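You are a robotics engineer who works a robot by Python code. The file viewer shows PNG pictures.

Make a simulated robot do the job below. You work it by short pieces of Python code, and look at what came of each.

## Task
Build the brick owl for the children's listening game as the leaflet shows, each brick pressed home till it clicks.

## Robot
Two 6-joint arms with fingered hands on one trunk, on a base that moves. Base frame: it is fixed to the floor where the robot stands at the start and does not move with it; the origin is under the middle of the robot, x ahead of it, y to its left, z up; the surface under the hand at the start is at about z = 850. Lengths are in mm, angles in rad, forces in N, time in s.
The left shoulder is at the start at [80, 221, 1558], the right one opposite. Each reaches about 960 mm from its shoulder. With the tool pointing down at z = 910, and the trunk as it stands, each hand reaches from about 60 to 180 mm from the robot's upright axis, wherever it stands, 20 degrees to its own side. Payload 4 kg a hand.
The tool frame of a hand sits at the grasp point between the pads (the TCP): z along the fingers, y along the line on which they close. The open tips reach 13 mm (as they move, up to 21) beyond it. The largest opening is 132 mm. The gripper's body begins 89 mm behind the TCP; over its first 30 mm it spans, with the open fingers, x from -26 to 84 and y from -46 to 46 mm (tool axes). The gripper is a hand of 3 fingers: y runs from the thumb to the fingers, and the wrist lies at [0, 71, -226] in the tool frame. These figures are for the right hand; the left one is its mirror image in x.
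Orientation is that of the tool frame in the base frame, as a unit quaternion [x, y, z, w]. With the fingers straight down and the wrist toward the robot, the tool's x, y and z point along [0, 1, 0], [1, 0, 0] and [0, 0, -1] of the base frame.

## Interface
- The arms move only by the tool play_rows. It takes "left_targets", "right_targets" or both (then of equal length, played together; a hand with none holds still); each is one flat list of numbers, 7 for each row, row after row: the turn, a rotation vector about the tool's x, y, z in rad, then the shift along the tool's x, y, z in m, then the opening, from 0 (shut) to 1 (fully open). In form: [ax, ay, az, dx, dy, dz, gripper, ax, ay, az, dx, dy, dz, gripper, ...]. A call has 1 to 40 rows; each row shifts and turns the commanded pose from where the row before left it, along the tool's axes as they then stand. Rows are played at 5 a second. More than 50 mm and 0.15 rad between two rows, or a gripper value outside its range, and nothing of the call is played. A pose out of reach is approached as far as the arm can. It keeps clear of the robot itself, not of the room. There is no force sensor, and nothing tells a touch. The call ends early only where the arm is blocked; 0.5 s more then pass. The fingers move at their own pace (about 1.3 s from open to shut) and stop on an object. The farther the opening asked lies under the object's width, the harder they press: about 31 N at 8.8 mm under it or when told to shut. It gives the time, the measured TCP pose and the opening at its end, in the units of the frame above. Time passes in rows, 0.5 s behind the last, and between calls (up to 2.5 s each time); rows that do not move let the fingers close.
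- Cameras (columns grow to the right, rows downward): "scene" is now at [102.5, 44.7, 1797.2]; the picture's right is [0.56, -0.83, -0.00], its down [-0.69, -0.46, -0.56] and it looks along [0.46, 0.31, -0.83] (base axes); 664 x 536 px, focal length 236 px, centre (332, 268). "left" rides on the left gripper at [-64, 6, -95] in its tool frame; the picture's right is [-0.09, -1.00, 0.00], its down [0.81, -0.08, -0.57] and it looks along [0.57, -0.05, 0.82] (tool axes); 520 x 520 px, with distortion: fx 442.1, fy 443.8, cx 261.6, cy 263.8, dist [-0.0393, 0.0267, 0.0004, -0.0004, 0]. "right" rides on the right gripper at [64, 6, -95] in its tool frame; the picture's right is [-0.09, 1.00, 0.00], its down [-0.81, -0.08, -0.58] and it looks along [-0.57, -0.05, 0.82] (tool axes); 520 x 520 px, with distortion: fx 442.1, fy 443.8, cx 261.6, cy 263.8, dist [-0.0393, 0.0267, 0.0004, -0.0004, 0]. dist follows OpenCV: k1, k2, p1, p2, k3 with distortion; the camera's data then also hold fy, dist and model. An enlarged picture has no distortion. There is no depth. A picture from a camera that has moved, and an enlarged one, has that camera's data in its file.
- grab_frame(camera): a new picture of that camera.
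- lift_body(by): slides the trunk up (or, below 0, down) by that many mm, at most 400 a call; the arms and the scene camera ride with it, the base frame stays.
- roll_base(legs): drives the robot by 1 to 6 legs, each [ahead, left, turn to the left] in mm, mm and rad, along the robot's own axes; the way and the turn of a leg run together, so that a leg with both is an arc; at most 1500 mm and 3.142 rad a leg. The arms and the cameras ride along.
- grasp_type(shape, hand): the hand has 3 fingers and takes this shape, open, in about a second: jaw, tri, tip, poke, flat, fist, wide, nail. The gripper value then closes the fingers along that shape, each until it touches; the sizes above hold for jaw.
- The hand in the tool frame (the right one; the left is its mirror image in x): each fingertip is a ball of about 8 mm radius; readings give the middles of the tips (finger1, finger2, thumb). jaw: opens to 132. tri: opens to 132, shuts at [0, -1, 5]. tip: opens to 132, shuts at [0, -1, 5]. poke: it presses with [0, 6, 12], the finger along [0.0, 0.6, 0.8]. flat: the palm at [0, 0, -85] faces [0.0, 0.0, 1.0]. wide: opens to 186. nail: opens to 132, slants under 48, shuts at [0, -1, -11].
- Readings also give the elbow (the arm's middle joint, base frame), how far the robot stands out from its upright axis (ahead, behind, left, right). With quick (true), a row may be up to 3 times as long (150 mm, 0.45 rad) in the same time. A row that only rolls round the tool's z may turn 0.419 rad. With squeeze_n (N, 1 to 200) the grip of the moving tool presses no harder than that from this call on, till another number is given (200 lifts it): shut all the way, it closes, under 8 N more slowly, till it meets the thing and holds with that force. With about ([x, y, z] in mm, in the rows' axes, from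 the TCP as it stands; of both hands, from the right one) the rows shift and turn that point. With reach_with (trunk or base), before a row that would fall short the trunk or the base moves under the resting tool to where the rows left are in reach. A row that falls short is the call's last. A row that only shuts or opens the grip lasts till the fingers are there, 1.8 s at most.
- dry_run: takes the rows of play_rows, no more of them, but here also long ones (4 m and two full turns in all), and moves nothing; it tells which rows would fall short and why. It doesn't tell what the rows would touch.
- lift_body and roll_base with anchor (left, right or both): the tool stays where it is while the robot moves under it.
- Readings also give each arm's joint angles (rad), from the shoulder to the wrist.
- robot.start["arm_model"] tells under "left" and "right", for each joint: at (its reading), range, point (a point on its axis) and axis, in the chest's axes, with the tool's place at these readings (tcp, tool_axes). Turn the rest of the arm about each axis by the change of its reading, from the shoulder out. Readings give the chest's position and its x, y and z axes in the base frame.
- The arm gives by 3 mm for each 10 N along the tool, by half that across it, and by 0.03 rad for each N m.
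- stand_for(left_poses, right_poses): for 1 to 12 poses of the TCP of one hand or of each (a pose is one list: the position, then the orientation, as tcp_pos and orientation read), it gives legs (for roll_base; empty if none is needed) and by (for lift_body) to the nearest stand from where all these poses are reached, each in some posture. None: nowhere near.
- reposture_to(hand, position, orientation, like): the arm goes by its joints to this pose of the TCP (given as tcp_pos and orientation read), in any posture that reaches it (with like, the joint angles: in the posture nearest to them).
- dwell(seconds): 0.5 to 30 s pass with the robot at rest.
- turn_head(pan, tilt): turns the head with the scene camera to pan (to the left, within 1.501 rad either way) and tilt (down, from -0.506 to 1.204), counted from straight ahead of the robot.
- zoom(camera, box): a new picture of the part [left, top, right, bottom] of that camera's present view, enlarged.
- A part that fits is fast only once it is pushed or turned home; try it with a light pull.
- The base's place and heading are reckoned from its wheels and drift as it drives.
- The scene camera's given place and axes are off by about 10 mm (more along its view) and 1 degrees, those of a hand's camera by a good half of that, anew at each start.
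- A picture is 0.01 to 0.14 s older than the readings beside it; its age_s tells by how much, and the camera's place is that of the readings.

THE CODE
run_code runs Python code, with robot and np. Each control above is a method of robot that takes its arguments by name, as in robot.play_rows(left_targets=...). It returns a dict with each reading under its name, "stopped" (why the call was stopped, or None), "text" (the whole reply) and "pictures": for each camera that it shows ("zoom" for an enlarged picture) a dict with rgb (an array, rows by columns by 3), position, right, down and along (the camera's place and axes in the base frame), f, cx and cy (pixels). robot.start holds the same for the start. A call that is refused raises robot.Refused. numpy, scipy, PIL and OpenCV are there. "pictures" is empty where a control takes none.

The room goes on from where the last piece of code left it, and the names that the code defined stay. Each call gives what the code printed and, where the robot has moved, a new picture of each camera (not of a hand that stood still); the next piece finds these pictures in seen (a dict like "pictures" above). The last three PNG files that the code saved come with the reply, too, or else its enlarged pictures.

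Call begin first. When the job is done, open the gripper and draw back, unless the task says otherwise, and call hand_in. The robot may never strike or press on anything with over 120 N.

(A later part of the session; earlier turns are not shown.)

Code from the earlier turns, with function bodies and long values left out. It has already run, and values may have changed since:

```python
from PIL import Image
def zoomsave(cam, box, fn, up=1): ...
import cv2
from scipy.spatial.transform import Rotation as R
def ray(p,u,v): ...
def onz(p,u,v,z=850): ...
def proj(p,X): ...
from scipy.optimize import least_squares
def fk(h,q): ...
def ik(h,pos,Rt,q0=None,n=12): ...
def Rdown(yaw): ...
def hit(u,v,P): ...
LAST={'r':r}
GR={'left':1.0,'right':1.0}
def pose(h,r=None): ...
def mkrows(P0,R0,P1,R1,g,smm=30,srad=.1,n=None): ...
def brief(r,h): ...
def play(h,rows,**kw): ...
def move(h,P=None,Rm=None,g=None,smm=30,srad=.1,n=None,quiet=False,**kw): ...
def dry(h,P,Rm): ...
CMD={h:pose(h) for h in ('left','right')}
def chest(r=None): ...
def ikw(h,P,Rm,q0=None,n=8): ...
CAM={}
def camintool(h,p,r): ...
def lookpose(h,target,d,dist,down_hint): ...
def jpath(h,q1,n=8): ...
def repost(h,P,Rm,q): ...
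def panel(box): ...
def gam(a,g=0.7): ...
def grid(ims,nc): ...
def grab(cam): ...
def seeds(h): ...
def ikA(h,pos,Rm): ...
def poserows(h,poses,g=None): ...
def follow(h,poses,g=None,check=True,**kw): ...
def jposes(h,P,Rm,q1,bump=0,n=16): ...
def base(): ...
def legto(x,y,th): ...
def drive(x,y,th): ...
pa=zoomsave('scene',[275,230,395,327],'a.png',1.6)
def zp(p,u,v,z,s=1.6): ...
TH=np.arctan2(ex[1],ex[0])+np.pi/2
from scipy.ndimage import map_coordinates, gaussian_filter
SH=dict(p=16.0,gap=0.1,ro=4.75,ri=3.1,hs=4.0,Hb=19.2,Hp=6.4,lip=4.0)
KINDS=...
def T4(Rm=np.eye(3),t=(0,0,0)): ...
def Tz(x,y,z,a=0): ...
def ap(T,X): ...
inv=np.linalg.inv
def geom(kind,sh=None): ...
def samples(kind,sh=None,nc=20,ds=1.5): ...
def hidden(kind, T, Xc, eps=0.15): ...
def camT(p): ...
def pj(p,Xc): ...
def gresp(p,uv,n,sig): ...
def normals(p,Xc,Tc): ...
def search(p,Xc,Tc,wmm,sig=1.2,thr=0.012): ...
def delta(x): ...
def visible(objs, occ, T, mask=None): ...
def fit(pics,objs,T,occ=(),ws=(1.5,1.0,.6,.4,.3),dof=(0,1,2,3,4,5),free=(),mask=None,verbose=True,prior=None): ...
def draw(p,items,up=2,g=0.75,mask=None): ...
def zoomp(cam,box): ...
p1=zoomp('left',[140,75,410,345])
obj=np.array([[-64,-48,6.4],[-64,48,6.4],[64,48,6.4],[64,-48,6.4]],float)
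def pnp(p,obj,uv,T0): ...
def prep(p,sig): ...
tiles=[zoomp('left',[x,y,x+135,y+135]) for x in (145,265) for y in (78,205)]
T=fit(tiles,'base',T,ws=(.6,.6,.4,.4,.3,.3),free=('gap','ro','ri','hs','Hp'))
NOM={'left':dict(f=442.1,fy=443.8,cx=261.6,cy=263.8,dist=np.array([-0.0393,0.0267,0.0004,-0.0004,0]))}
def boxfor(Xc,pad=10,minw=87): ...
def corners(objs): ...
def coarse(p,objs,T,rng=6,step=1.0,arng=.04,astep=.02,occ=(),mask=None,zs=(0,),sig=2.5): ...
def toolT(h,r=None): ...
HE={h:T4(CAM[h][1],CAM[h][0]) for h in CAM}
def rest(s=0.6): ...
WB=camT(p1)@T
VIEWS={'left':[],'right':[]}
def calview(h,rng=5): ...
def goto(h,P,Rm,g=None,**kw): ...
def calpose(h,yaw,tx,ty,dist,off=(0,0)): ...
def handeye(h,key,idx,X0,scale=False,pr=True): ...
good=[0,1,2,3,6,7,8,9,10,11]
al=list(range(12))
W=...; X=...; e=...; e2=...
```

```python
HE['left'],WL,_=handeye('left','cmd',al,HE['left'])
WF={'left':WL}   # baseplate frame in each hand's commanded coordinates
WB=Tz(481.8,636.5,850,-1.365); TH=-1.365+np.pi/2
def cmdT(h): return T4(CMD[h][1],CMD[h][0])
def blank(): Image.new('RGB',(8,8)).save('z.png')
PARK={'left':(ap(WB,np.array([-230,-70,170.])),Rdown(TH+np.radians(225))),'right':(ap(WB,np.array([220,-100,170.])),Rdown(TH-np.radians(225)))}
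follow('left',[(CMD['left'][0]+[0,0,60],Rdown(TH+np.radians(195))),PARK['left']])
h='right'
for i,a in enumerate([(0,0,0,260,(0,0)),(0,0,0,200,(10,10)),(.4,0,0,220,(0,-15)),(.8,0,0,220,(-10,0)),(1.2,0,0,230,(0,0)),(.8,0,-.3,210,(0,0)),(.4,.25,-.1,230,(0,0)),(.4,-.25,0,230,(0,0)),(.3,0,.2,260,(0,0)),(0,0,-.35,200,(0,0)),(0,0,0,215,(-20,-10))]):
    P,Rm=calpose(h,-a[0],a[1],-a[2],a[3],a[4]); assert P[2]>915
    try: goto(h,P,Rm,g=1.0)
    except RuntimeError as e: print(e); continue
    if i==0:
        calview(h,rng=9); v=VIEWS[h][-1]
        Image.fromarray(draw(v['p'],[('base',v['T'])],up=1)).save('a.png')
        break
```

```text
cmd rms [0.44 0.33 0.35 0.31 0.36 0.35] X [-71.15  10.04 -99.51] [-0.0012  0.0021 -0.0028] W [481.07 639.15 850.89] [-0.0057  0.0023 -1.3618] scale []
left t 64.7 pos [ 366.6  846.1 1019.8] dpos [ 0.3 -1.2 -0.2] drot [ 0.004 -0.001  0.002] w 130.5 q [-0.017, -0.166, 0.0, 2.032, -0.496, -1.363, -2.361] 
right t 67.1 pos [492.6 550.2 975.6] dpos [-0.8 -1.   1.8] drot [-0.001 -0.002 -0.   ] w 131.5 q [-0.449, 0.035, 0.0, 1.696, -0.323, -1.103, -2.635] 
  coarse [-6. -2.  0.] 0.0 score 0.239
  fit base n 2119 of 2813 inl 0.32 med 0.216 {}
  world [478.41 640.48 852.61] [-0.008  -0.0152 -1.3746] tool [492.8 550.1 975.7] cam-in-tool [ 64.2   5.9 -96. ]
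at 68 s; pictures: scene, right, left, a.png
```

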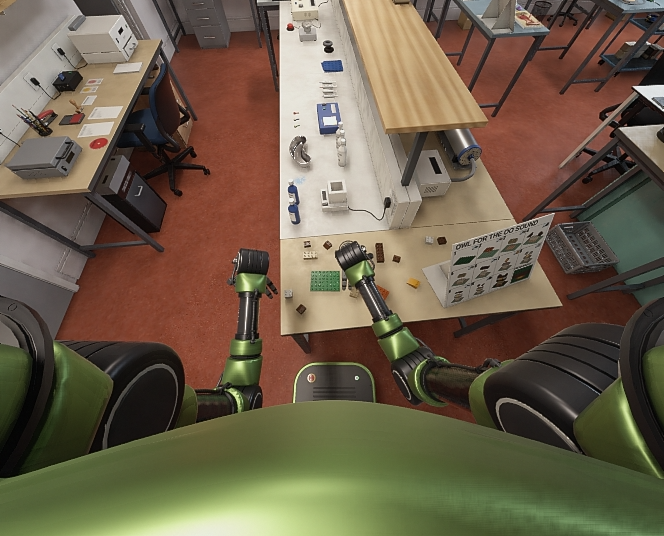

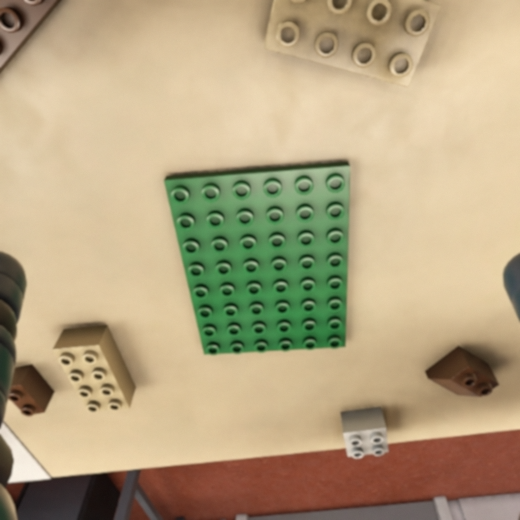

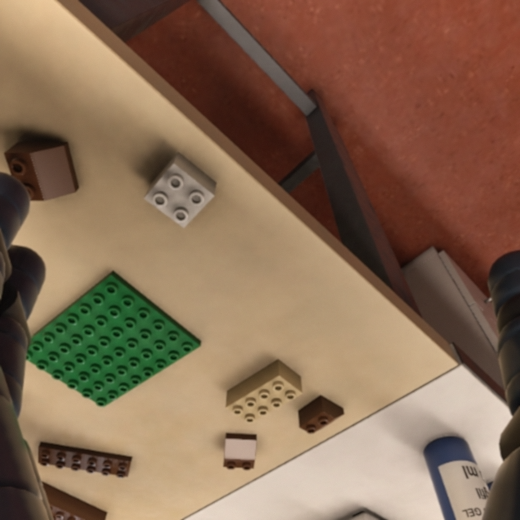

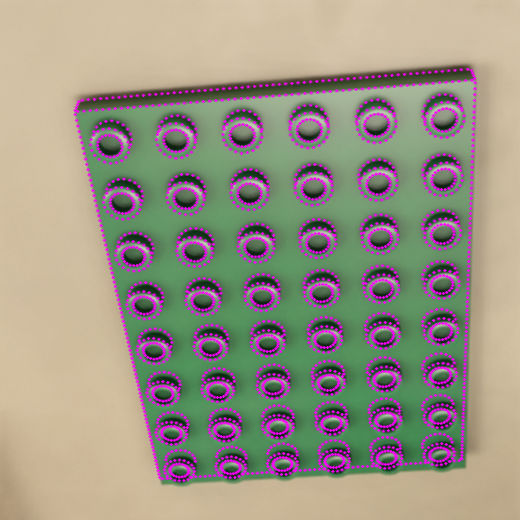

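```python
def score(pics,objs,T,occ=(),mask=None):
    if isinstance(objs,str): objs=[(objs,np.eye(4))]
    vis=visible(objs,occ,T,mask); S=[samples(k) for k,_ in objs]
    X=np.vstack([ap(Tr,s[0][v]) for s,v,(k,Tr) in zip(S,vis,objs)]); Tn=np.vstack([s[1][v]@Tr[:3,:3].T for s,v,(k,Tr) in zip(S,vis,objs)])
    Xc=ap(T,X); out=[]
    for p in pics:
        uv,n=normals(p,Xc,Tn@T[:3,:3].T); ok=(uv>2).all(1)&(uv<517).all(1)
        out.append(np.sqrt(gresp(p,uv[ok],n[ok],1.2)))
    return np.concatenate(out).mean()
def multifit(pics,objs,T0,offs=((0,0,0),),ws=(1.5,1,.7,.5,.4,.3),**kw):
    best=None
    for o in offs:
        T=fit(pics,objs,T0@Tz(*o),ws=ws,verbose=False,**kw); s=score(pics,objs,T,kw.get('occ',()),kw.get('mask'))
        if best is None or s>best[0]: best=(s,T)
    return fit(pics,objs,best[1],ws=(.4,.3,.3),**kw)
v=VIEWS['right'][0]
T=pnp(v['p'],obj,np.array([[162,484],[466,467],[476,79],[76,113]])[[1,0,3,2]],v['T'])
T=multifit([v['p']],'base',T); v['T']=T
W=v['cmd']@HE['right']@T; print(W[:3,3],R.from_matrix(W[:3,:3]).as_rotvec())
HE['right']=inv(v['cmd'])@WB@inv(T); print(HE['right'][:3,3])
def calview(h,rng=3):
    r=rest(); Tt=toolT(h); T0=inv(cmdT(h)@HE[h])@WB
    p=zoomp(h,boxfor(ap(T0,corners('base')),15))
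    T=multifit([p],'base',coarse(p,'base',T0,rng=rng),offs=((0,0,0),(2,0,0),(-2,0,0)))
    VIEWS[h].append(dict(Tt=Tt,T=T,Tc=camT(p),cmd=cmdT(h),q=r[h+'_joint angles'],p=p))
    W=cmdT(h)@HE[h]@T; print('  world',W[:3,3].round(2),R.from_matrix(W[:3,:3]).as_rotvec().round(4))
for i,a in enumerate([(0,0,0,200,(10,10)),(.4,0,0,220,(0,-15)),(.8,0,0,220,(-10,0)),(1.2,0,0,230,(0,0)),(.8,0,-.3,210,(0,0)),(.4,.25,-.1,230,(0,0)),(.4,-.25,0,230,(0,0)),(.3,0,.2,260,(0,0)),(0,0,-.35,200,(0,0)),(0,0,0,215,(-20,-10))]):
    P,Rm=calpose(h,-a[0],a[1],-a[2],a[3],a[4]); assert P[2]>910
    try: goto(h,P,Rm,g=1.0)
    except RuntimeError as e: print(e); continue
    calview(h,rng=5)
al2=list(range(len(VIEWS[h])))
handeye(h,'Tt',al2,HE[h]); X,W,e=handeye(h,'cmd',al2,HE[h]); print(e.round(1))
Image.fromarray(grid([draw(v['p'],[('base',v['T'])],up=1) for v in VIEWS[h][1:10:2][:4]],2)).save('a.png')
```

```text
pnp res 0.64
  fit base n 2709 of 2813 inl 0.60 med 0.094 {}
[478.41032488 641.4839656  852.64129621] [-0.00592379  0.01507433 -1.36799031]
[ 67.21776021   7.7562391  -93.12565909]
right t 68.6 pos [498.2 582.3 928.2] dpos [-0.4 -0.2  1.1] drot [-0.003 -0.    -0.   ] w 131.5 q [-0.501, 0.101, 0.0, 1.48, -0.387, -0.983, -2.52] 
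  coarse [1. 1. 0.] 0.0 score 0.248
  fit base n 2685 of 2807 inl 0.62 med 0.088 {}
  world [482.26 636.32 850.06] [ 9.0000e-04 -0.0000e+00 -1.3655e+00]
right t 70.4 pos [450.3 576.3 945. ] dpos [ 0.  -1.7  1.5] drot [ 0.004 -0.005 -0.003] w 131.5 q [-0.623, 0.045, 0.0, 1.595, -0.613, -1.285, -2.042] 
  coarse [ 1. -1.  0.] 0.0 score 0.254
  fit base n 2764 of 2903 inl 0.54 med 0.110 {}
  world [481.53 636.69 849.16] [-0.0034 -0.003  -1.3664]
right t 72.2 pos [441.4 601.2 945.5] dpos [-1.2 -0.6  2. ] drot [ 0.002 -0.004 -0.   ] w 131.5 q [-0.696, 0.154, 0.0, 1.464, -0.698, -1.559, -1.653] 
  coarse [1. 0. 0.] 0.0 score 0.255
  fit base n 2795 of 2908 inl 0.48 med 0.127 {}
  world [482.04 636.74 849.28] [-0.0023 -0.0046 -1.367 ]
right t 73.8 pos [423.1 606.4 953.7] dpos [-2.1 -1.   2. ] drot [ 0.002 -0.006 -0.003] w 131.5 q [-0.728, 0.213, 0.0, 1.412, -0.677, -1.838, -1.319] 
  coarse [ 0. -1.  0.] 0.0 score 0.259
  fit base n 2678 of 2833 inl 0.48 med 0.126 {}
  world [481.95 636.9  849.06] [-0.0041 -0.0032 -1.3657]
right t 76.1 pos [462.  617.7 948.6] dpos [-0.8 -0.   1.5] drot [0. 0. 0.] w 131.5 q [-0.693, 0.44, 0.0, 1.037, -0.724, -1.677, -1.761] 
  coarse [0. 0. 0.] 0.0 score 0.237
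  fit base n 2746 of 2850 inl 0.53 med 0.110 {}
  world [482.02 636.73 850.28] [-1.100e-03 -2.000e-03 -1.367e+00]
right t 77.9 pos [439.9 588.6 954.5] dpos [-1.4 -1.2  1.6] drot [ 0.003 -0.001  0.   ] w 131.5 q [-0.805, 0.049, 0.0, 1.545, -0.93, -1.353, -1.873] 
  coarse [1. 0. 0.] 0.0 score 0.255
  fit base n 2839 of 2923 inl 0.53 med 0.111 {}
  world [481.98 635.96 849.84] [-0.0036 -0.0055 -1.3685]
right t 80.0 pos [485.6 570.5 951.9] dpos [-1.1 -0.5  1.6] drot [ 0.002 -0.001 -0.006] w 131.5 q [-0.449, 0.197, 0.0, 1.457, -0.34, -1.358, -2.264] 
  coarse [1. 2. 0.] 0.0 score 0.251
  fit base n 2691 of 2812 inl 0.56 med 0.103 {}
  world [483.27 636.6  850.37] [ 0.0015 -0.0033 -1.3635]
right t 82.5 pos [461.9 533.9 959.6] dpos [-2.  -1.2  1.6] drot [-0.001  0.001 -0.002] w 131.5 q [-0.422, -0.105, 0.0, 1.787, -0.368, -1.054, -2.264] 
  coarse [2. 2. 0.] 0.0 score 0.257
  fit base n 2763 of 2895 inl 0.50 med 0.121 {}
  world [484.16 635.68 849.92] [ 0.0024 -0.0025 -1.3667]
right t 85.1 pos [477.7 616.1 939.1] dpos [-3.5 -0.8  0.5] drot [ 0.001  0.004 -0.002] w 131.5 q [-0.724, 0.269, 0.0, 1.257, -0.721, -1.225, -2.393] 
  coarse [0. 2. 0.] 0.0 score 0.250
  fit base n 2689 of 2756 inl 0.59 med 0.095 {}
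  world [483.72 636.43 850.36] [-9.0000e-04 -6.2000e-03 -1.3639e+00]
right t 86.9 pos [472.8 598.1 939.9] dpos [-0.9 -1.2  0.5] drot [-0.002  0.001 -0.   ] w 131.5 q [-0.572, 0.08, 0.0, 1.539, -0.415, -1.047, -2.464] 
  coarse [1. 2. 0.] 0.0 score 0.249
  fit base n 2694 of 2816 inl 0.60 med 0.088 {}
  world [483.4  636.28 850.87] [ 0.0026 -0.003  -1.367 ]
Tt rms [0.33 0.48 0.35 0.21 0.28 0.24] X [ 65.32   7.35 -90.45] [0.0015 0.0008 0.0026] W [482.15 636.76 848.56] [-0.0024 -0.0023 -1.3693] scale []
cmd rms [0.76 0.27 0.51 0.32 0.33 0.27] X [ 66.23   7.4  -92.25] [-0.0007  0.0004  0.0065] W [482.94 637.37 849.11] [-1.5000e-03  7.0000e-04 -1.3712e+00] scale []
[[-1.1  0.3  0.1  0.2  0.5  0.2]
 [-0.6  0.1  0.2  0.3  0.4  0.1]
 [-0.9  0.3 -0.8 -0.3  0.4 -0.1]
 [-0.1  0.1 -0.6 -0.1 -0.1 -0.2]
 [ 0.1 -0.1 -0.8 -0.1 -0.   0.1]
 [-0.2 -0.1  0.1  0.2 -0.2 -0.4]
 [-0.3 -0.5 -0.1 -0.4 -0.1 -0.5]
 [ 0.6  0.3  0.4  0.1 -0.2  0.5]
 [ 1.6 -0.5  0.3  0.5  0.   0. ]
 [ 0.9 -0.1  0.1 -0.6 -0.6  0.2]
 [ 0.4 -0.   0.9  0.2 -0.2 -0.2]]
at 87 s; pictures: scene, right, a.png
```

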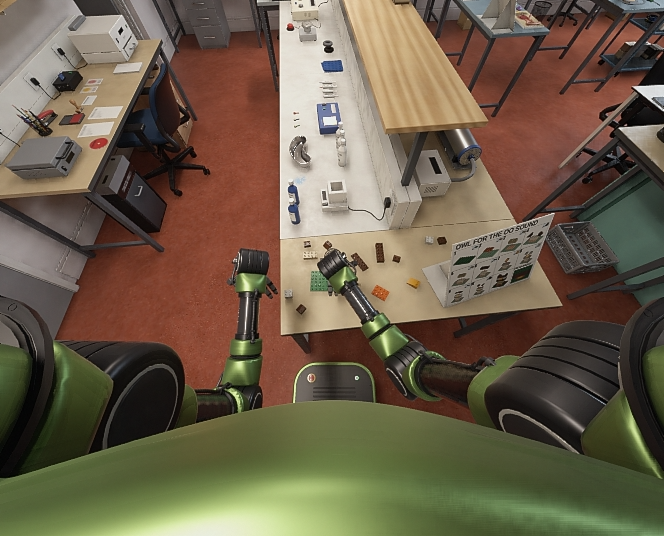

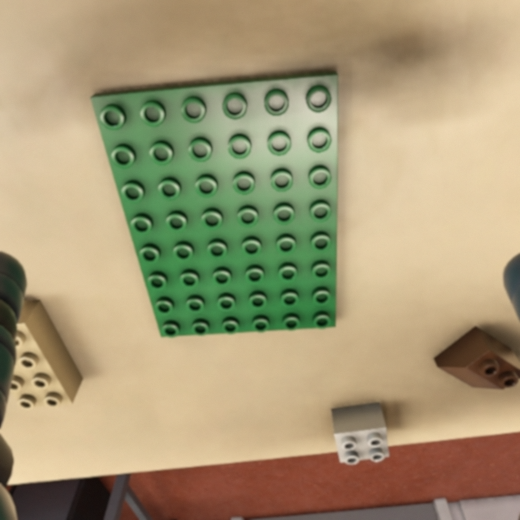

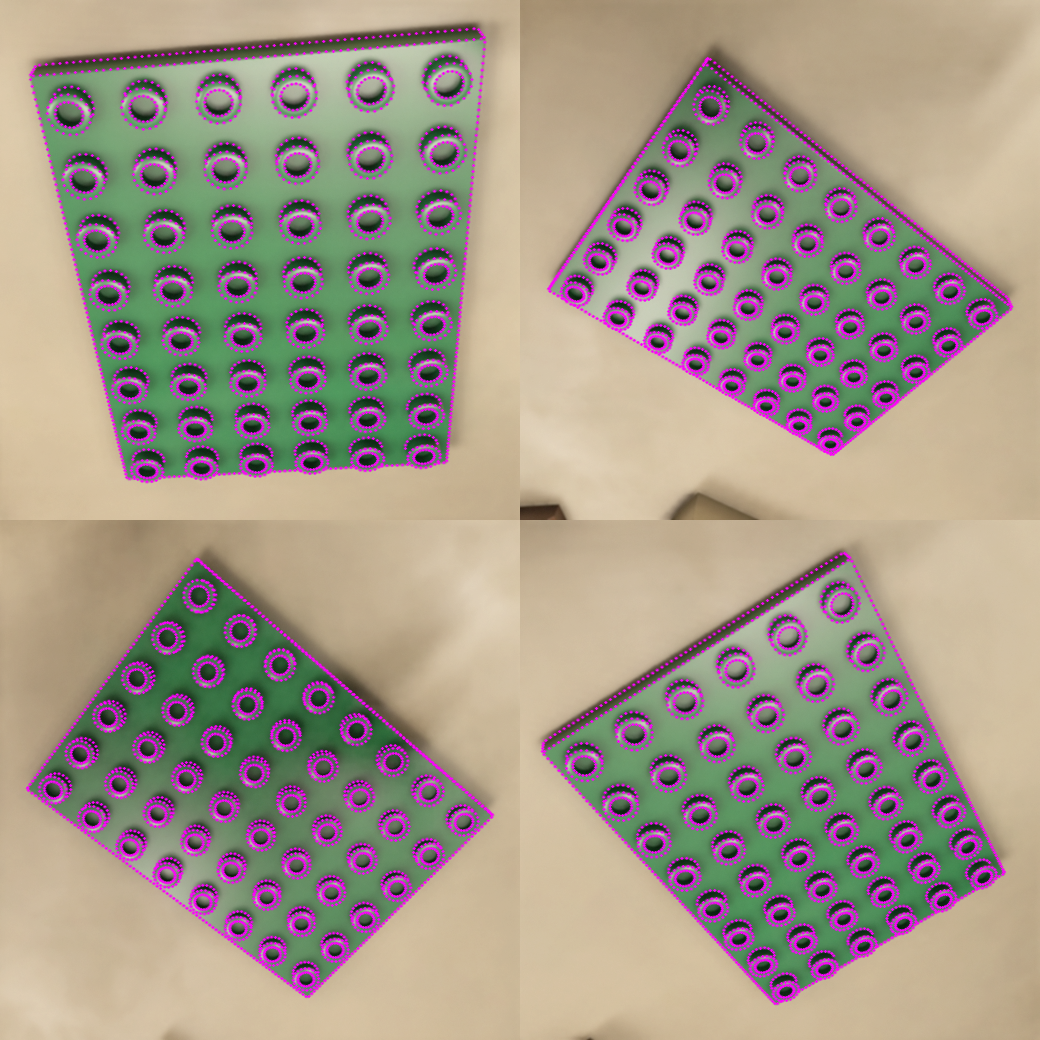

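```python
HE['right']=X.copy(); HE['right'][:3,3]=[65.8,7.4,-91.5]; WF['right']=W
goto('right',ap(WB,np.array([60,0,130.])),Rdown(TH+np.pi))
def grip(h,g,n=1,**kw):
    GR[h]=g; r=play(h,[[0,0,0,0,0,0,g]]*n,**kw); return r
ims=[]
for shp in ('jaw','tri','tip','nail'):
    r=robot.grasp_type(shape=shp,hand='right'); LAST['r']=r
    for g in (0.5,0.36,0.24,0.0):
        r=grip('right',g); print(shp,g,r['right_gripper_width'],r['right_fingertips'])
        if g in (0.24,): ims.append(grab('right')['rgb'])
Image.fromarray(gam(grid(ims,2))).save('a.png')
print(r['text'])
```

```text
right t 88.4 pos [494.1 576.8 981. ] dpos [ 0. -1.  1.] drot [ 0.001  0.002 -0.   ] w 131.5 q [-0.499, 0.08, 0.0, 1.658, -0.351, -1.129, -2.588] 
jaw 0.5 65.5 [[12.1, 40.9, 5.2], [-12.0, 41.0, 5.1], [-0.3, -41.8, 3.7]]
jaw 0.36 47.4 [[12.0, 31.6, 5.3], [-12.2, 31.7, 5.0], [-0.6, -32.4, 4.8]]
jaw 0.24 28.5 [[11.9, 20.0, 3.8], [-11.7, 20.6, 4.5], [-0.2, -18.9, 1.5]]
jaw 0.0 0.1 [[12.3, -1.0, 3.4], [-11.4, 0.2, 2.5], [-0.4, 1.1, 0.0]]
tri 0.5 64.3 [[11.7, 40.0, 5.0], [-12.3, 40.3, 5.4], [-0.2, -40.8, 3.8]]
tri 0.36 46.0 [[11.7, 31.2, 5.0], [-11.2, 31.5, 4.8], [-0.4, -30.3, 4.0]]
tri 0.24 31.8 [[12.1, 22.5, 4.9], [-12.9, 24.4, 5.2], [0.1, -24.7, 4.3]]
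tri 0.0 0.0 [[11.8, 1.6, 4.6], [-11.9, 2.6, 3.6], [-0.9, -2.4, 2.5]]
tip 0.5 65.2 [[12.2, 40.3, 4.0], [-11.2, 41.0, 5.6], [-0.3, -42.0, 4.4]]
tip 0.36 46.5 [[12.1, 31.8, 5.9], [-11.5, 30.6, 4.9], [0.3, -31.6, 4.0]]
tip 0.24 30.8 [[11.8, 22.3, 5.0], [-12.6, 22.8, 5.2], [-0.4, -23.2, 2.9]]
tip 0.0 0.0 [[12.4, -1.4, 3.1], [-12.9, -1.6, 2.6], [0.0, 1.8, -0.5]]
nail 0.5 66.3 [[12.4, 40.5, 1.9], [-12.1, 39.7, 1.4], [0.3, -41.5, 1.2]]
nail 0.36 47.3 [[12.3, 30.7, -10.2], [-11.5, 31.3, -10.2], [0.2, -33.3, -12.1]]
nail 0.24 31.8 [[12.3, 23.0, -11.7], [-11.6, 24.1, -10.3], [-0.6, -25.7, -11.7]]
nail 0.0 0.0 [[11.8, 2.2, -14.1], [-11.8, 1.8, -13.6], [0.0, -0.5, -16.5]]
time_s: 117.5
left_tcp_pos: [366.9, 846.6, 1019.5]
left_orientation: [0.959, -0.285, 0.0, -0.002]
left_gripper_width: 130.5
left_shape: jaw
left_fingertips: [[-11.9, 74.4, 4.5], [11.5, 73.3, 5.2], [-1.0, -75.2, 3.9]]
left_joint angles: [-0.019, -0.166, 0.0, 2.033, -0.496, -1.363, -2.361]
left_elbow: [-5.5, 723.1, 1183.3]
right_tcp_pos: [494.0, 576.8, 980.9]
right_orientation: [0.776, -0.631, 0.0, 0.001]
right_gripper_width: 0.0
right_shape: nail
right_fingertips: [[11.8, 2.2, -14.1], [-11.8, 1.8, -13.6], [0.0, -0.5, -16.5]]
right_joint angles: [-0.501, 0.082, 0.0, 1.658, -0.351, -1.129, -2.588]
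right_elbow: [164.4, 339.0, 1187.3]
right joints allow a turn about the tool's z of: [1.571, -0.175]
trunk travel left (down, up): [-811.0, 29.0]
robot x, y, heading: [-13.2, 495.7, 0.209]
stands out: [577.0, 290.0, 334.0, 317.0]
chest position: [-12.2, 495.1, 1557.8]
chest axes: [[0.9784, 0.2067, -0.0017], [-0.2067, 0.9784, -0.0004], [0.0015, 0.0008, 1.0]]
head pan, tilt: [-0.002, 1.101]
at 118 s; pictures: scene, right, a.png
```

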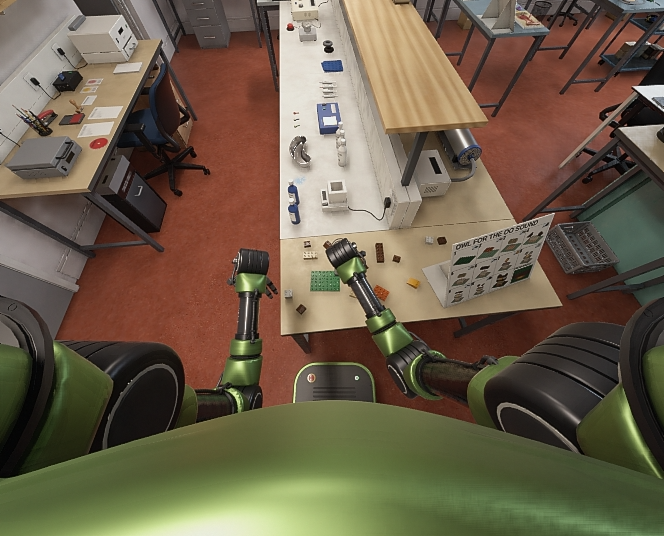

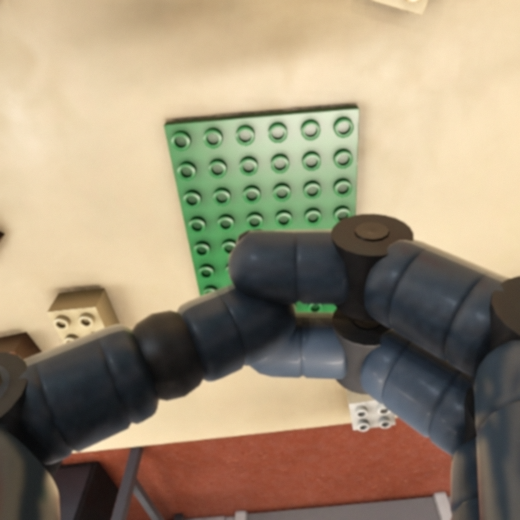

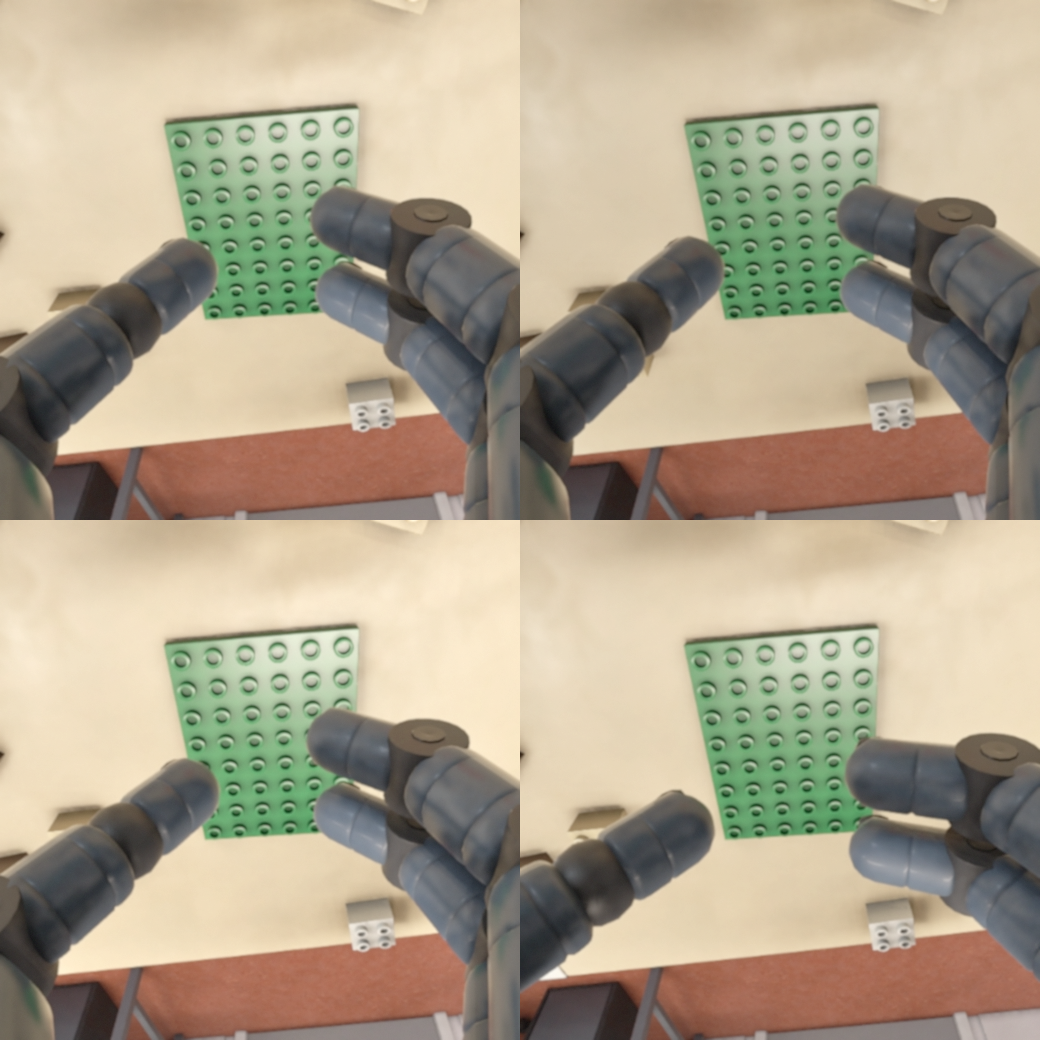

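```python
r=robot.grasp_type(shape='jaw',hand='right'); LAST['r']=r; GR['right']=1.0
sp=[zoomp('scene',b) for b in ([355,228,455,309],[275,230,375,311])]
Image.fromarray(gam(np.vstack([s['rgb'] for s in sp]),.8)).resize((996,1608),Image.LANCZOS).save('a.png')
print(r['right_gripper_width'],r['right_tcp_pos'])
```

```text
129.7 [494.0, 576.8, 980.9]
at 120 s; pictures: scene, right, a.png
```

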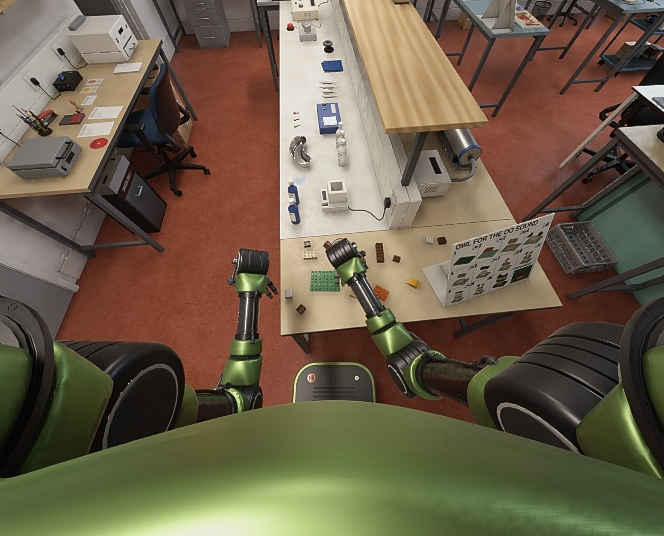

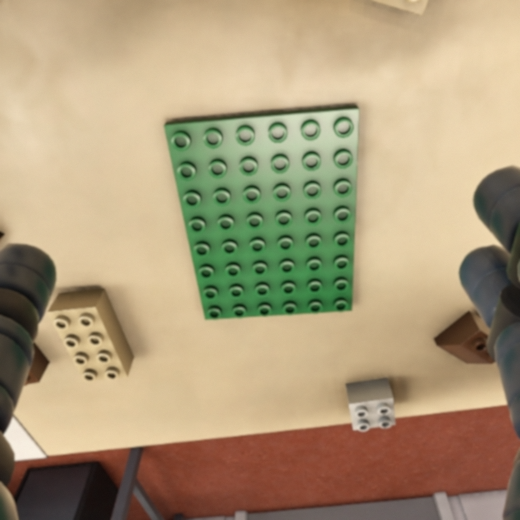

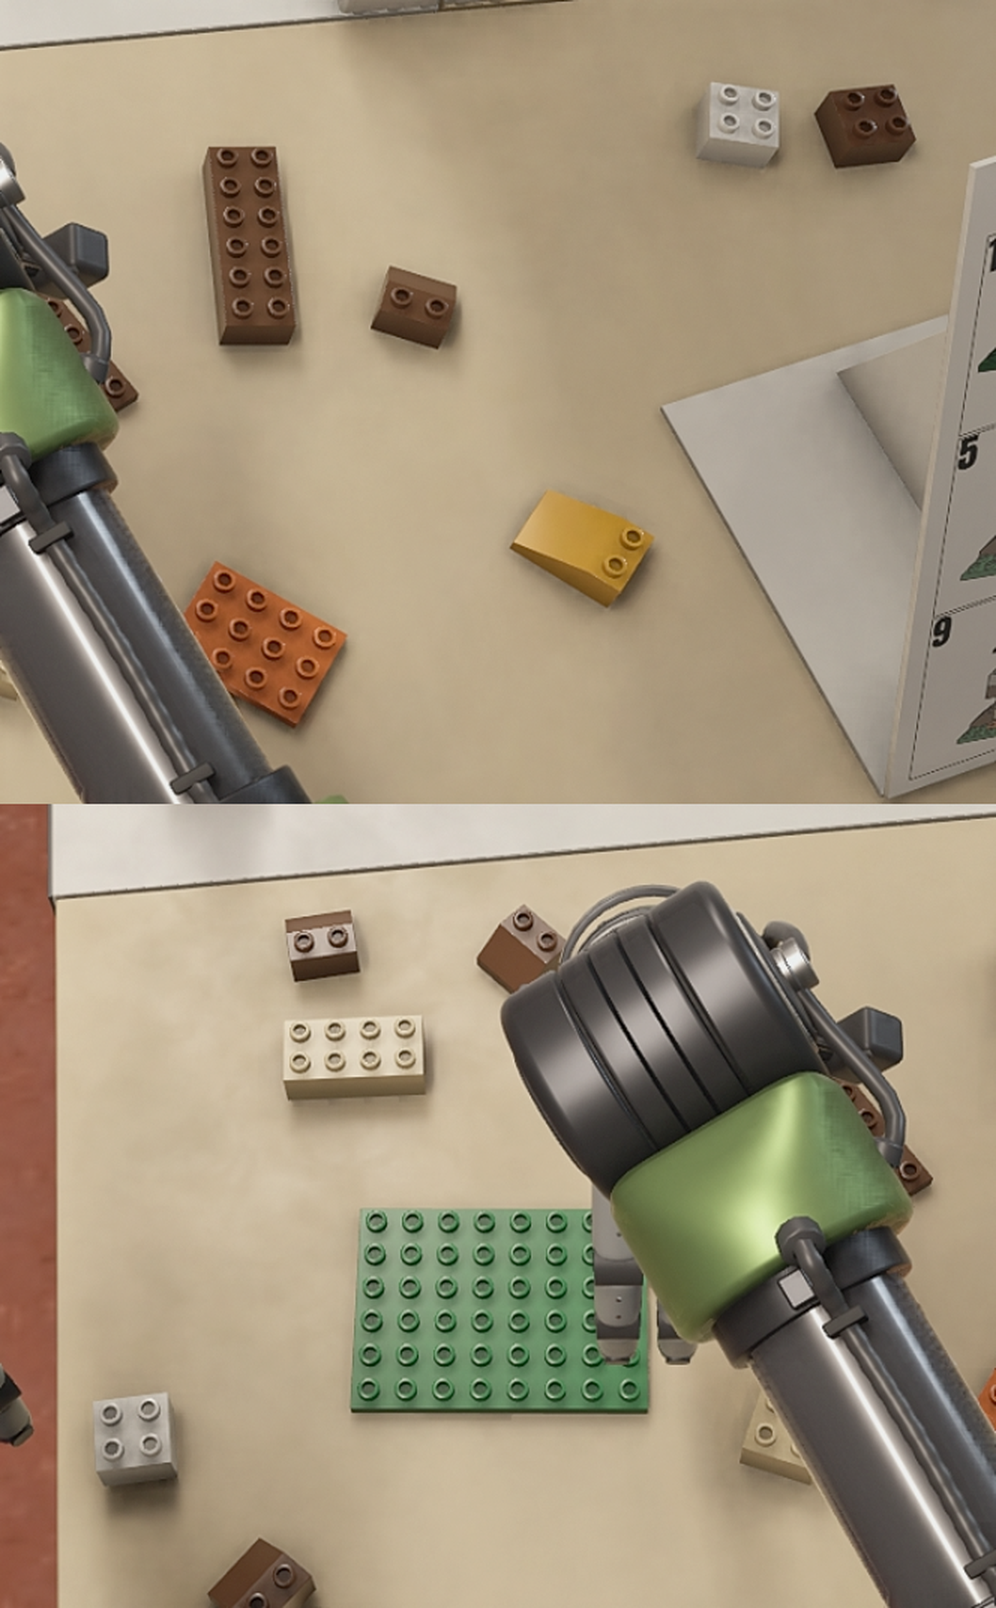

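```python
def rigid2(A,B):
    A=np.array(A,float);B=np.array(B,float); a=A-A.mean(0); b=B-B.mean(0)
    th=np.arctan2((a[:,0]*b[:,1]-a[:,1]*b[:,0]).sum(),(a*b).sum()); Rm=np.array([[np.cos(th),-np.sin(th)],[np.sin(th),np.cos(th)]])
    t=B.mean(0)-Rm@A.mean(0); return Tz(t[0],t[1],0,th)
def fromstuds(p,s,kind,pairs,dy=0):
    H=SH[KINDS[kind][2]]+4.2
    return rigid2([a for a,_ in pairs],[onz(p,u/s,(v-dy)/s,850+H)[:2] for _,(u,v) in pairs])
Bs=fromstuds(pa,1.6,'base',[((-56,40),(333,371)),((56,40),(558,371)),((-56,-40),(327,520)),((56,-40),(559,519))])
PC={}
def add(n,kind,p,s,pairs,dy=0):
    T=inv(Bs)@fromstuds(p,s,kind,pairs,dy); PC[n]=(kind,T); print(n,T[:2,3].round(),np.degrees(np.arctan2(T[1,0],T[0,0])).round())
add('orange','orange',sp[0],1.5,[((-24,16),(223,579)),((24,16),(325,636)),((24,-16),(289,698)),((-24,0),(205,608))])
add('b26','b26',sp[0],1.5,[((40,8),(227,156)),((40,-8),(262,156)),((-40,8),(242,306)),((-40,-8),(277,306))])
add('s4','slope',sp[0],1.5,[((-8,8),(401,296)),((-8,-8),(436,306))])
add('beak','beak',sp[0],1.5,[((-16,8),(615,564)),((-16,-8),(633,537))])
add('w2','white',sp[0],1.5,[((-8,8),(729,93)),((8,8),(764,99)),((-8,-8),(728,121)),((8,-8),(764,126))])
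add('spare','white',sp[0],1.5,[((-8,8),(854,99)),((8,8),(887,95)),((-8,-8),(865,126)),((8,-8),(898,123))])
add('w1','white',sp[1],1.5,[((-8,8),(111,1412)),((8,8),(149,1408)),((-8,-8),(113,1448)),((8,-8),(151,1444))],804)
add('s1','slope',pa,1.6,[((-8,8),(269,122)),((-8,-8),(299,117))])
add('s2','slope',pa,1.6,[((-8,8),(486,121)),((-8,-8),(465,102))])
add('s3','slope',pa,1.6,[((-8,8),(228,711)),((-8,-8),(252,685))])
add('tan1','tan',pa,1.6,[((-24,8),(266,201)),((24,8),(359,197)),((-24,-8),(265,227)),((24,-8),(360,224))])
add('tan2','tan',pa,1.6,[((-24,8),(680,561)),((24,8),(708,470)),((-24,-8),(712,570)),((24,-8),(741,480))])
add('p26','p26',pa,1.6,[((-40,8),(714,212)),((40,8),(807,326)),((-40,-8),(689,227)),((40,-8),(783,341))])
FLIP=T4(np.diag([1.,-1,-1]))   # tool x = +x of the piece, tool z down
def gotoT(h,T,**kw): return goto(h,T[:3,3],T[:3,:3],**kw)
def fmask(h,r=None):
    r=r or LAST['r']; tips=np.array(r[h+'_fingertips'],float); Hi=inv(HE[h]); S=[]
    for t in tips:
        sg=1 if t is tips[0] or t[1]>=tips[2][1]+1e-6 else -1
        for s,rad in ((0,8.8),(6,9),(12,9.5),(18,10.5),(25,11.5),(33,12),(42,13),(52,14),(64,15),(78,16)):
            k=np.clip(0.62-abs(t[1])/200,0.2,0.6)
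            S.append((ap(Hi,t+np.array([0,sg*k*min(s,45),-np.sqrt(1-k*k)*s])),rad))
    C=np.array([c for c,_ in S]); RR=np.array([x for _,x in S])
    def m(Xc):
        d=np.linalg.norm(Xc,axis=1); U=Xc/d[:,None]; t=U@C.T; t=np.minimum(t,d[:,None])
        return (np.linalg.norm(U[:,None]*t[...,None]-C[None],axis=2)<RR).any(1)
    return m
def tilesfor(h,objs,T,maxw=150,pad=8):
    b=boxfor(ap(T,corners(objs)),pad); w=b[2]-b[0]
    if w<=maxw*1.25: return [zoomp(h,b)]
    n=NOM['left']; K=np.array([[n['f'],0,n['cx']],[0,n['fy'],n['cy']],[0,0,1]])
    uv=cv2.projectPoints(ap(T,corners(objs)),np.zeros(3),np.zeros(3),K,n['dist'])[0][:,0]
    lo=np.clip(uv.min(0)-pad,0,520); hi=np.clip(uv.max(0)+pad,0,520); ns=np.clip(np.ceil((hi-lo)/(maxw*1.25)),1,2).astype(int); w=((hi-lo)/ns).max()+6
    out=[]
    for i in range(ns[0]):
        for j in range(ns[1]):
            c=np.clip(lo+(hi-lo)*(np.array([i,j])+.5)/ns,w/2,520-w/2); out.append(zoomp(h,[*(c-w/2),*(c+w/2)]))
    return out
def show6(T): return str(T[:3,3].round(2))+' rot '+str(R.from_matrix(T[:3,:3]).as_rotvec().round(4))
def ypr(T): return '%s yaw %.2f tilt %s'%(T[:3,3].round(2),np.degrees(np.arctan2(T[1,0],T[0,0])),np.degrees(T[:2,2]).round(2))
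def locate(h,name,rng=8,arng=.12,fn='a.png',pad=25):
    kind,Tp=PC[name]; T0=inv(cmdT(h)@HE[h])@WF[h]@Tp; m=fmask(h)
    p=zoomp(h,boxfor(ap(T0,corners(kind)),pad))
    T=coarse(p,kind,T0,rng=rng,arng=arng,astep=.03,mask=m)
    T=multifit([p],kind,T,offs=((0,0,0),(1.5,0,0),(-1.5,0,0)),mask=m,dof=(0,1,2,5))
    Tp=inv(WF[h])@cmdT(h)@HE[h]@T; print(' ',name,ypr(Tp)); PC[name]=(kind,Tp)
    if fn: Image.fromarray(draw(p,[(kind,T)],mask=m,up=1.5)).save(fn)
    return p,T
h='right'
G=WF[h]@PC['orange'][1]@Tz(0,0,55)@FLIP
gotoT(h,G@Tz(0,0,-40),g=0.6); gotoT(h,G); rest()
p,T=locate(h,'orange')
```

```text
orange [232. -55.] -33.0
b26 [246. 137.] 90.0
s4 [320. 108.] 71.0
beak [376. -11.] 142.0
w2 [483. 202.] -11.0
spare [543. 201.] 7.0
w1 [-152.  -62.] 7.0
s1 [-86. 186.] 101.0
s2 [  8. 177.] -137.0
s3 [ -96. -126.] 140.0
tan1 [-68. 122.] 2.0
tan2 [126. -45.] 71.0
p26 [152.  93.] -56.0
right t 122.1 pos [473.5 398.9 942.7] dpos [-1.8 -0.1 -1.6] drot [-0.002  0.002 -0.   ] w 78.8 q [-0.206, -0.15, 0.0, 1.799, -0.518, -1.171, -2.265] 
right t 122.9 pos [473.8 399.4 904.1] dpos [-1.5  0.5 -0.2] drot [-0.003  0.004  0.003] w 79.8 q [-0.208, -0.141, 0.0, 1.677, -0.548, -1.075, -2.201] 
  coarse [1. 4. 0.] 0.0 score 0.240
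  fit orange n 720 of 800 inl 0.70 med 0.068 {}
  orange [235.61 -52.2    0.3 ] yaw -32.65 tilt [0. 0.]
at 124 s; pictures: scene, right, a.png
```

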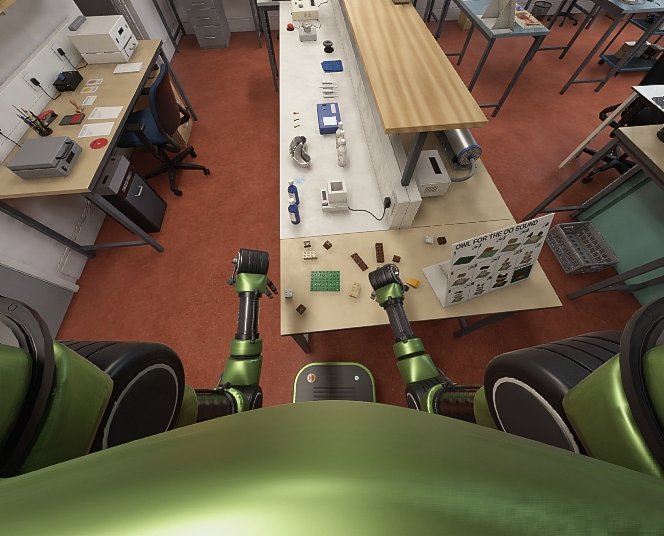

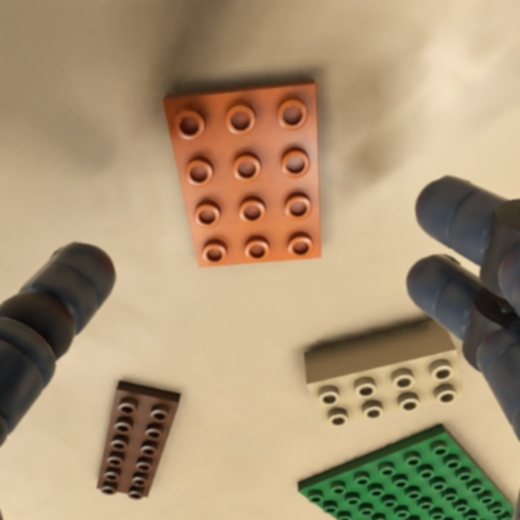

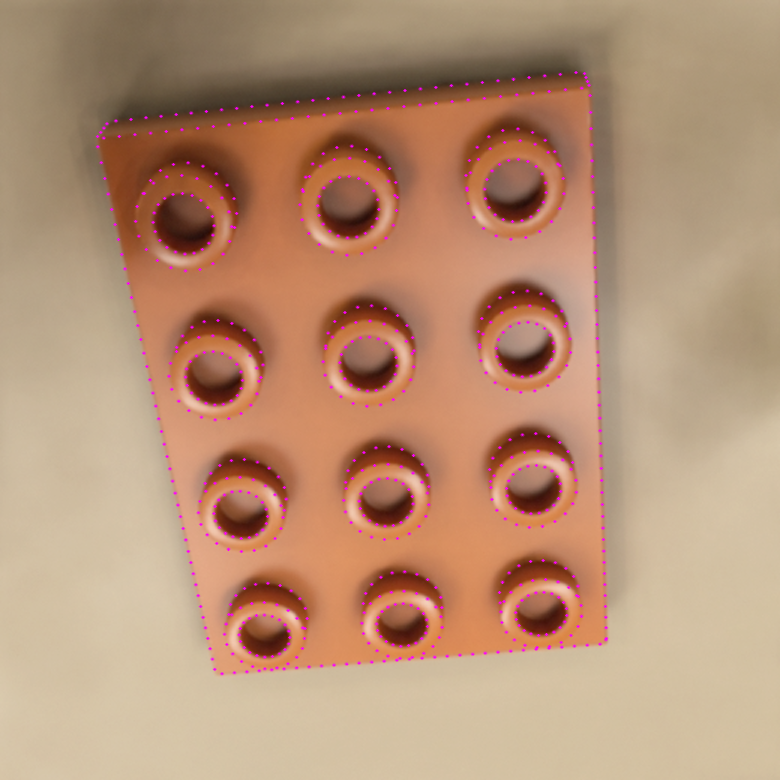

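```python
def track(h,kind,Tprev,dof=(0,1,2,3,4,5),occ=(),ws=(1.5,1,.7,.5,.4,.3),verbose=False):
    m=fmask(h); p=zoomp(h,boxfor(ap(Tprev,corners(kind)),12))
    return p,fit([p],kind,Tprev,mask=m,dof=dof,occ=occ,ws=ws,verbose=verbose)
def toolin(h,Tcam): return inv(Tcam)@inv(HE[h])   # tool pose in the object's frame
Wp=WF[h]@PC['orange'][1]
gotoT(h,Wp@Tz(0,0,30)@FLIP,g=0.48)
for z in (20,17,15,14,13,12,11):
    G=Wp@Tz(0,0,z)@FLIP; move(h,G[:3,3],G[:3,:3],quiet=True); r=rest(0.5)
    p,T=track(h,'orange',inv(cmdT(h)@HE[h])@Wp)
    print(z,ypr(toolin(h,T)@FLIP),r['right_tcp_pos'],r['right_fingertips'])
Image.fromarray(draw(p,[('orange',T)],mask=fmask(h),up=1.5)).save('a.png')
```

```text
right t 124.5 pos [476.2 396.4 880. ] dpos [-2.3  0.3  0.4] drot [-0.004  0.002 -0.007] w 61.0 q [-0.195, -0.126, 0.0, 1.588, -0.567, -1.005, -2.169] 
20 [ 0.    0.04 20.24] yaw -0.38 tilt [-0.37 -0.05] [475.5, 395.1, 869.8] [[12.4, 39.8, 4.4], [-12.5, 38.6, 4.8], [0.4, -39.7, 3.3]]
17 [ 0.83  0.48 17.65] yaw -0.39 tilt [-0.35 -0.08] [478.0, 395.6, 868.1] [[12.4, 39.8, 4.4], [-12.5, 38.6, 4.8], [0.4, -39.7, 3.3]]
15 [ 0.21  0.99 15.66] yaw -0.36 tilt [-0.31 -0.02] [477.2, 395.5, 865.6] [[12.4, 39.8, 4.4], [-12.5, 38.6, 4.8], [0.4, -39.7, 3.3]]
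14 [ 0.15  0.83 14.98] yaw -0.33 tilt [-0.26 -0.08] [476.6, 394.9, 865.7] [[12.4, 39.8, 4.4], [-12.5, 38.6, 4.8], [0.4, -39.7, 3.3]]
13 [ 0.12  0.72 13.88] yaw -0.34 tilt [-0.28  0.05] [476.6, 395.2, 864.5] [[12.4, 39.8, 4.4], [-12.9, 39.0, 4.9], [0.4, -39.7, 3.3]]
12 [-2.200e-01  1.000e-02  1.243e+01] yaw -0.29 tilt [ 1.13 -2.07] [477.5, 394.0, 864.7] [[12.4, 39.8, 4.4], [-11.7, 40.3, 4.8], [0.4, -39.7, 3.3]]
11 [-1.47  0.6  10.07] yaw -0.59 tilt [ 1.92 -1.67] [477.5, 394.0, 864.5] [[12.4, 39.8, 4.4], [-11.7, 40.3, 4.8], [0.4, -39.7, 3.3]]
at 132 s; pictures: scene, right, a.png
```

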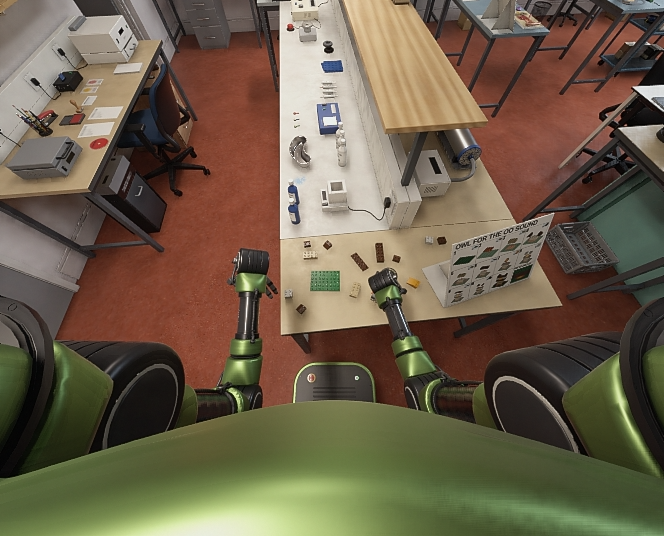

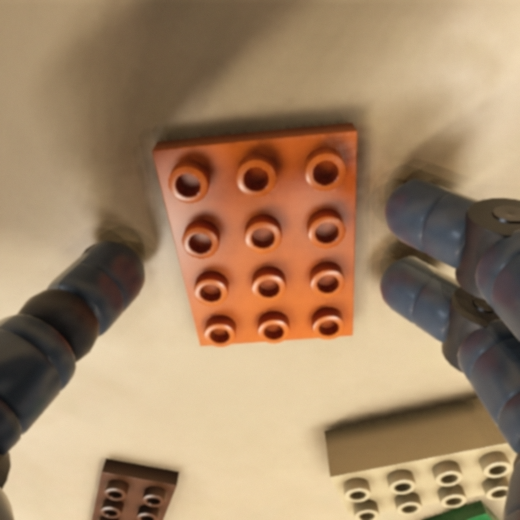

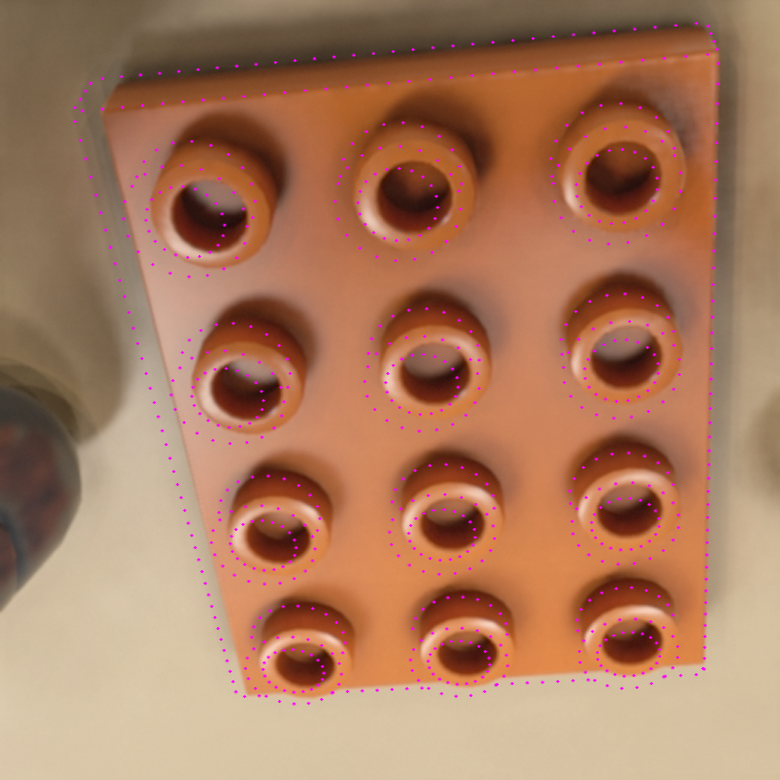

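```python
def track(h,kind,Tprev,dof=(0,1,2,3,4,5),occ=(),rng=3,arng=.03,zs=(-2,0,2),verbose=True,p=None):
    m=fmask(h)
    if p is None: p=zoomp(h,boxfor(ap(Tprev,corners(kind)),14))
    import io,contextlib
    with contextlib.redirect_stdout(io.StringIO()):
        T1=coarse(p,kind,Tprev,rng=rng,step=.75,arng=arng,astep=.03,mask=m,occ=occ,zs=zs,sig=3.0) if rng else Tprev
    best=None
    for T0 in (Tprev,T1):
        T=fit([p],kind,T0,mask=m,dof=[d for d in dof if d in (0,1,2,5)],occ=occ,ws=(1.5,1,.7,.5),verbose=False)
        T=fit([p],kind,T,mask=m,dof=dof,occ=occ,ws=(.7,.5,.4,.3),verbose=False)
        s=score([p],kind,T,occ,m)
        if best is None or s>best[0]: best=(s,T)
    return p,fit([p],kind,best[1],mask=m,dof=dof,occ=occ,ws=(.4,.3),verbose=verbose)
p,T=track(h,'orange',inv(HE[h])@inv(Tz(0,0,13.5)@FLIP)); print(ypr(toolin(h,T)@FLIP))
G=Wp@Tz(0,0,12.8)@FLIP; move(h,G[:3,3],G[:3,:3])
r=grip(h,0.0,squeeze_n=8); r=grip(h,0.0,3); print(r['right_gripper_width'],r['right_fingertips'])
p,T=track(h,'orange',T); print(ypr(toolin(h,T)@FLIP))
r=move(h,CMD[h][0]+[0,0,24],smm=4); r=rest(); print(r['right_gripper_width'],r['right_fingertips'])
p,T=track(h,'orange',T); print(ypr(toolin(h,T)@FLIP))
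Image.fromarray(draw(p,[('orange',T)],mask=fmask(h),up=1.5)).save('a.png')
```

```text
fit orange n 738 of 790 inl 0.76 med 0.062 {}
[ 0.07  1.43 13.72] yaw -0.31 tilt [-0.22  0.14]
right t 132.5 pos [477.3 394.2 865.2] dpos [-1.2 -1.9  2.8] drot [-0.004  0.002 -0.004] w 63.3 q [-0.192, -0.112, 0.0, 1.527, -0.581, -0.963, -2.142] 
40.9 [[12.2, 28.0, 5.4], [-12.0, 29.4, 5.3], [0.0, -29.2, 4.1]]
  fit orange n 694 of 760 inl 0.78 med 0.059 {}
[ 1.000e-02 -7.100e-01  1.482e+01] yaw -1.05 tilt [-0.27 -0.01]
right t 136.1 pos [477.8 394.8 886.8] dpos [-0.7 -1.3  0.4] drot [-0.004  0.002 -0.005] w 4.2 q [-0.19, -0.127, 0.0, 1.609, -0.557, -1.019, -2.185] 
0.0 [[12.5, 5.3, 3.7], [-11.9, 5.6, 3.9], [0.3, -4.2, 3.0]]
  fit orange n 155 of 334 inl 0.60 med 0.090 {}
[-3.1   1.82 17.31] yaw -0.42 tilt [-0.85 -0.08]
at 137 s; pictures: scene, right, a.png
```

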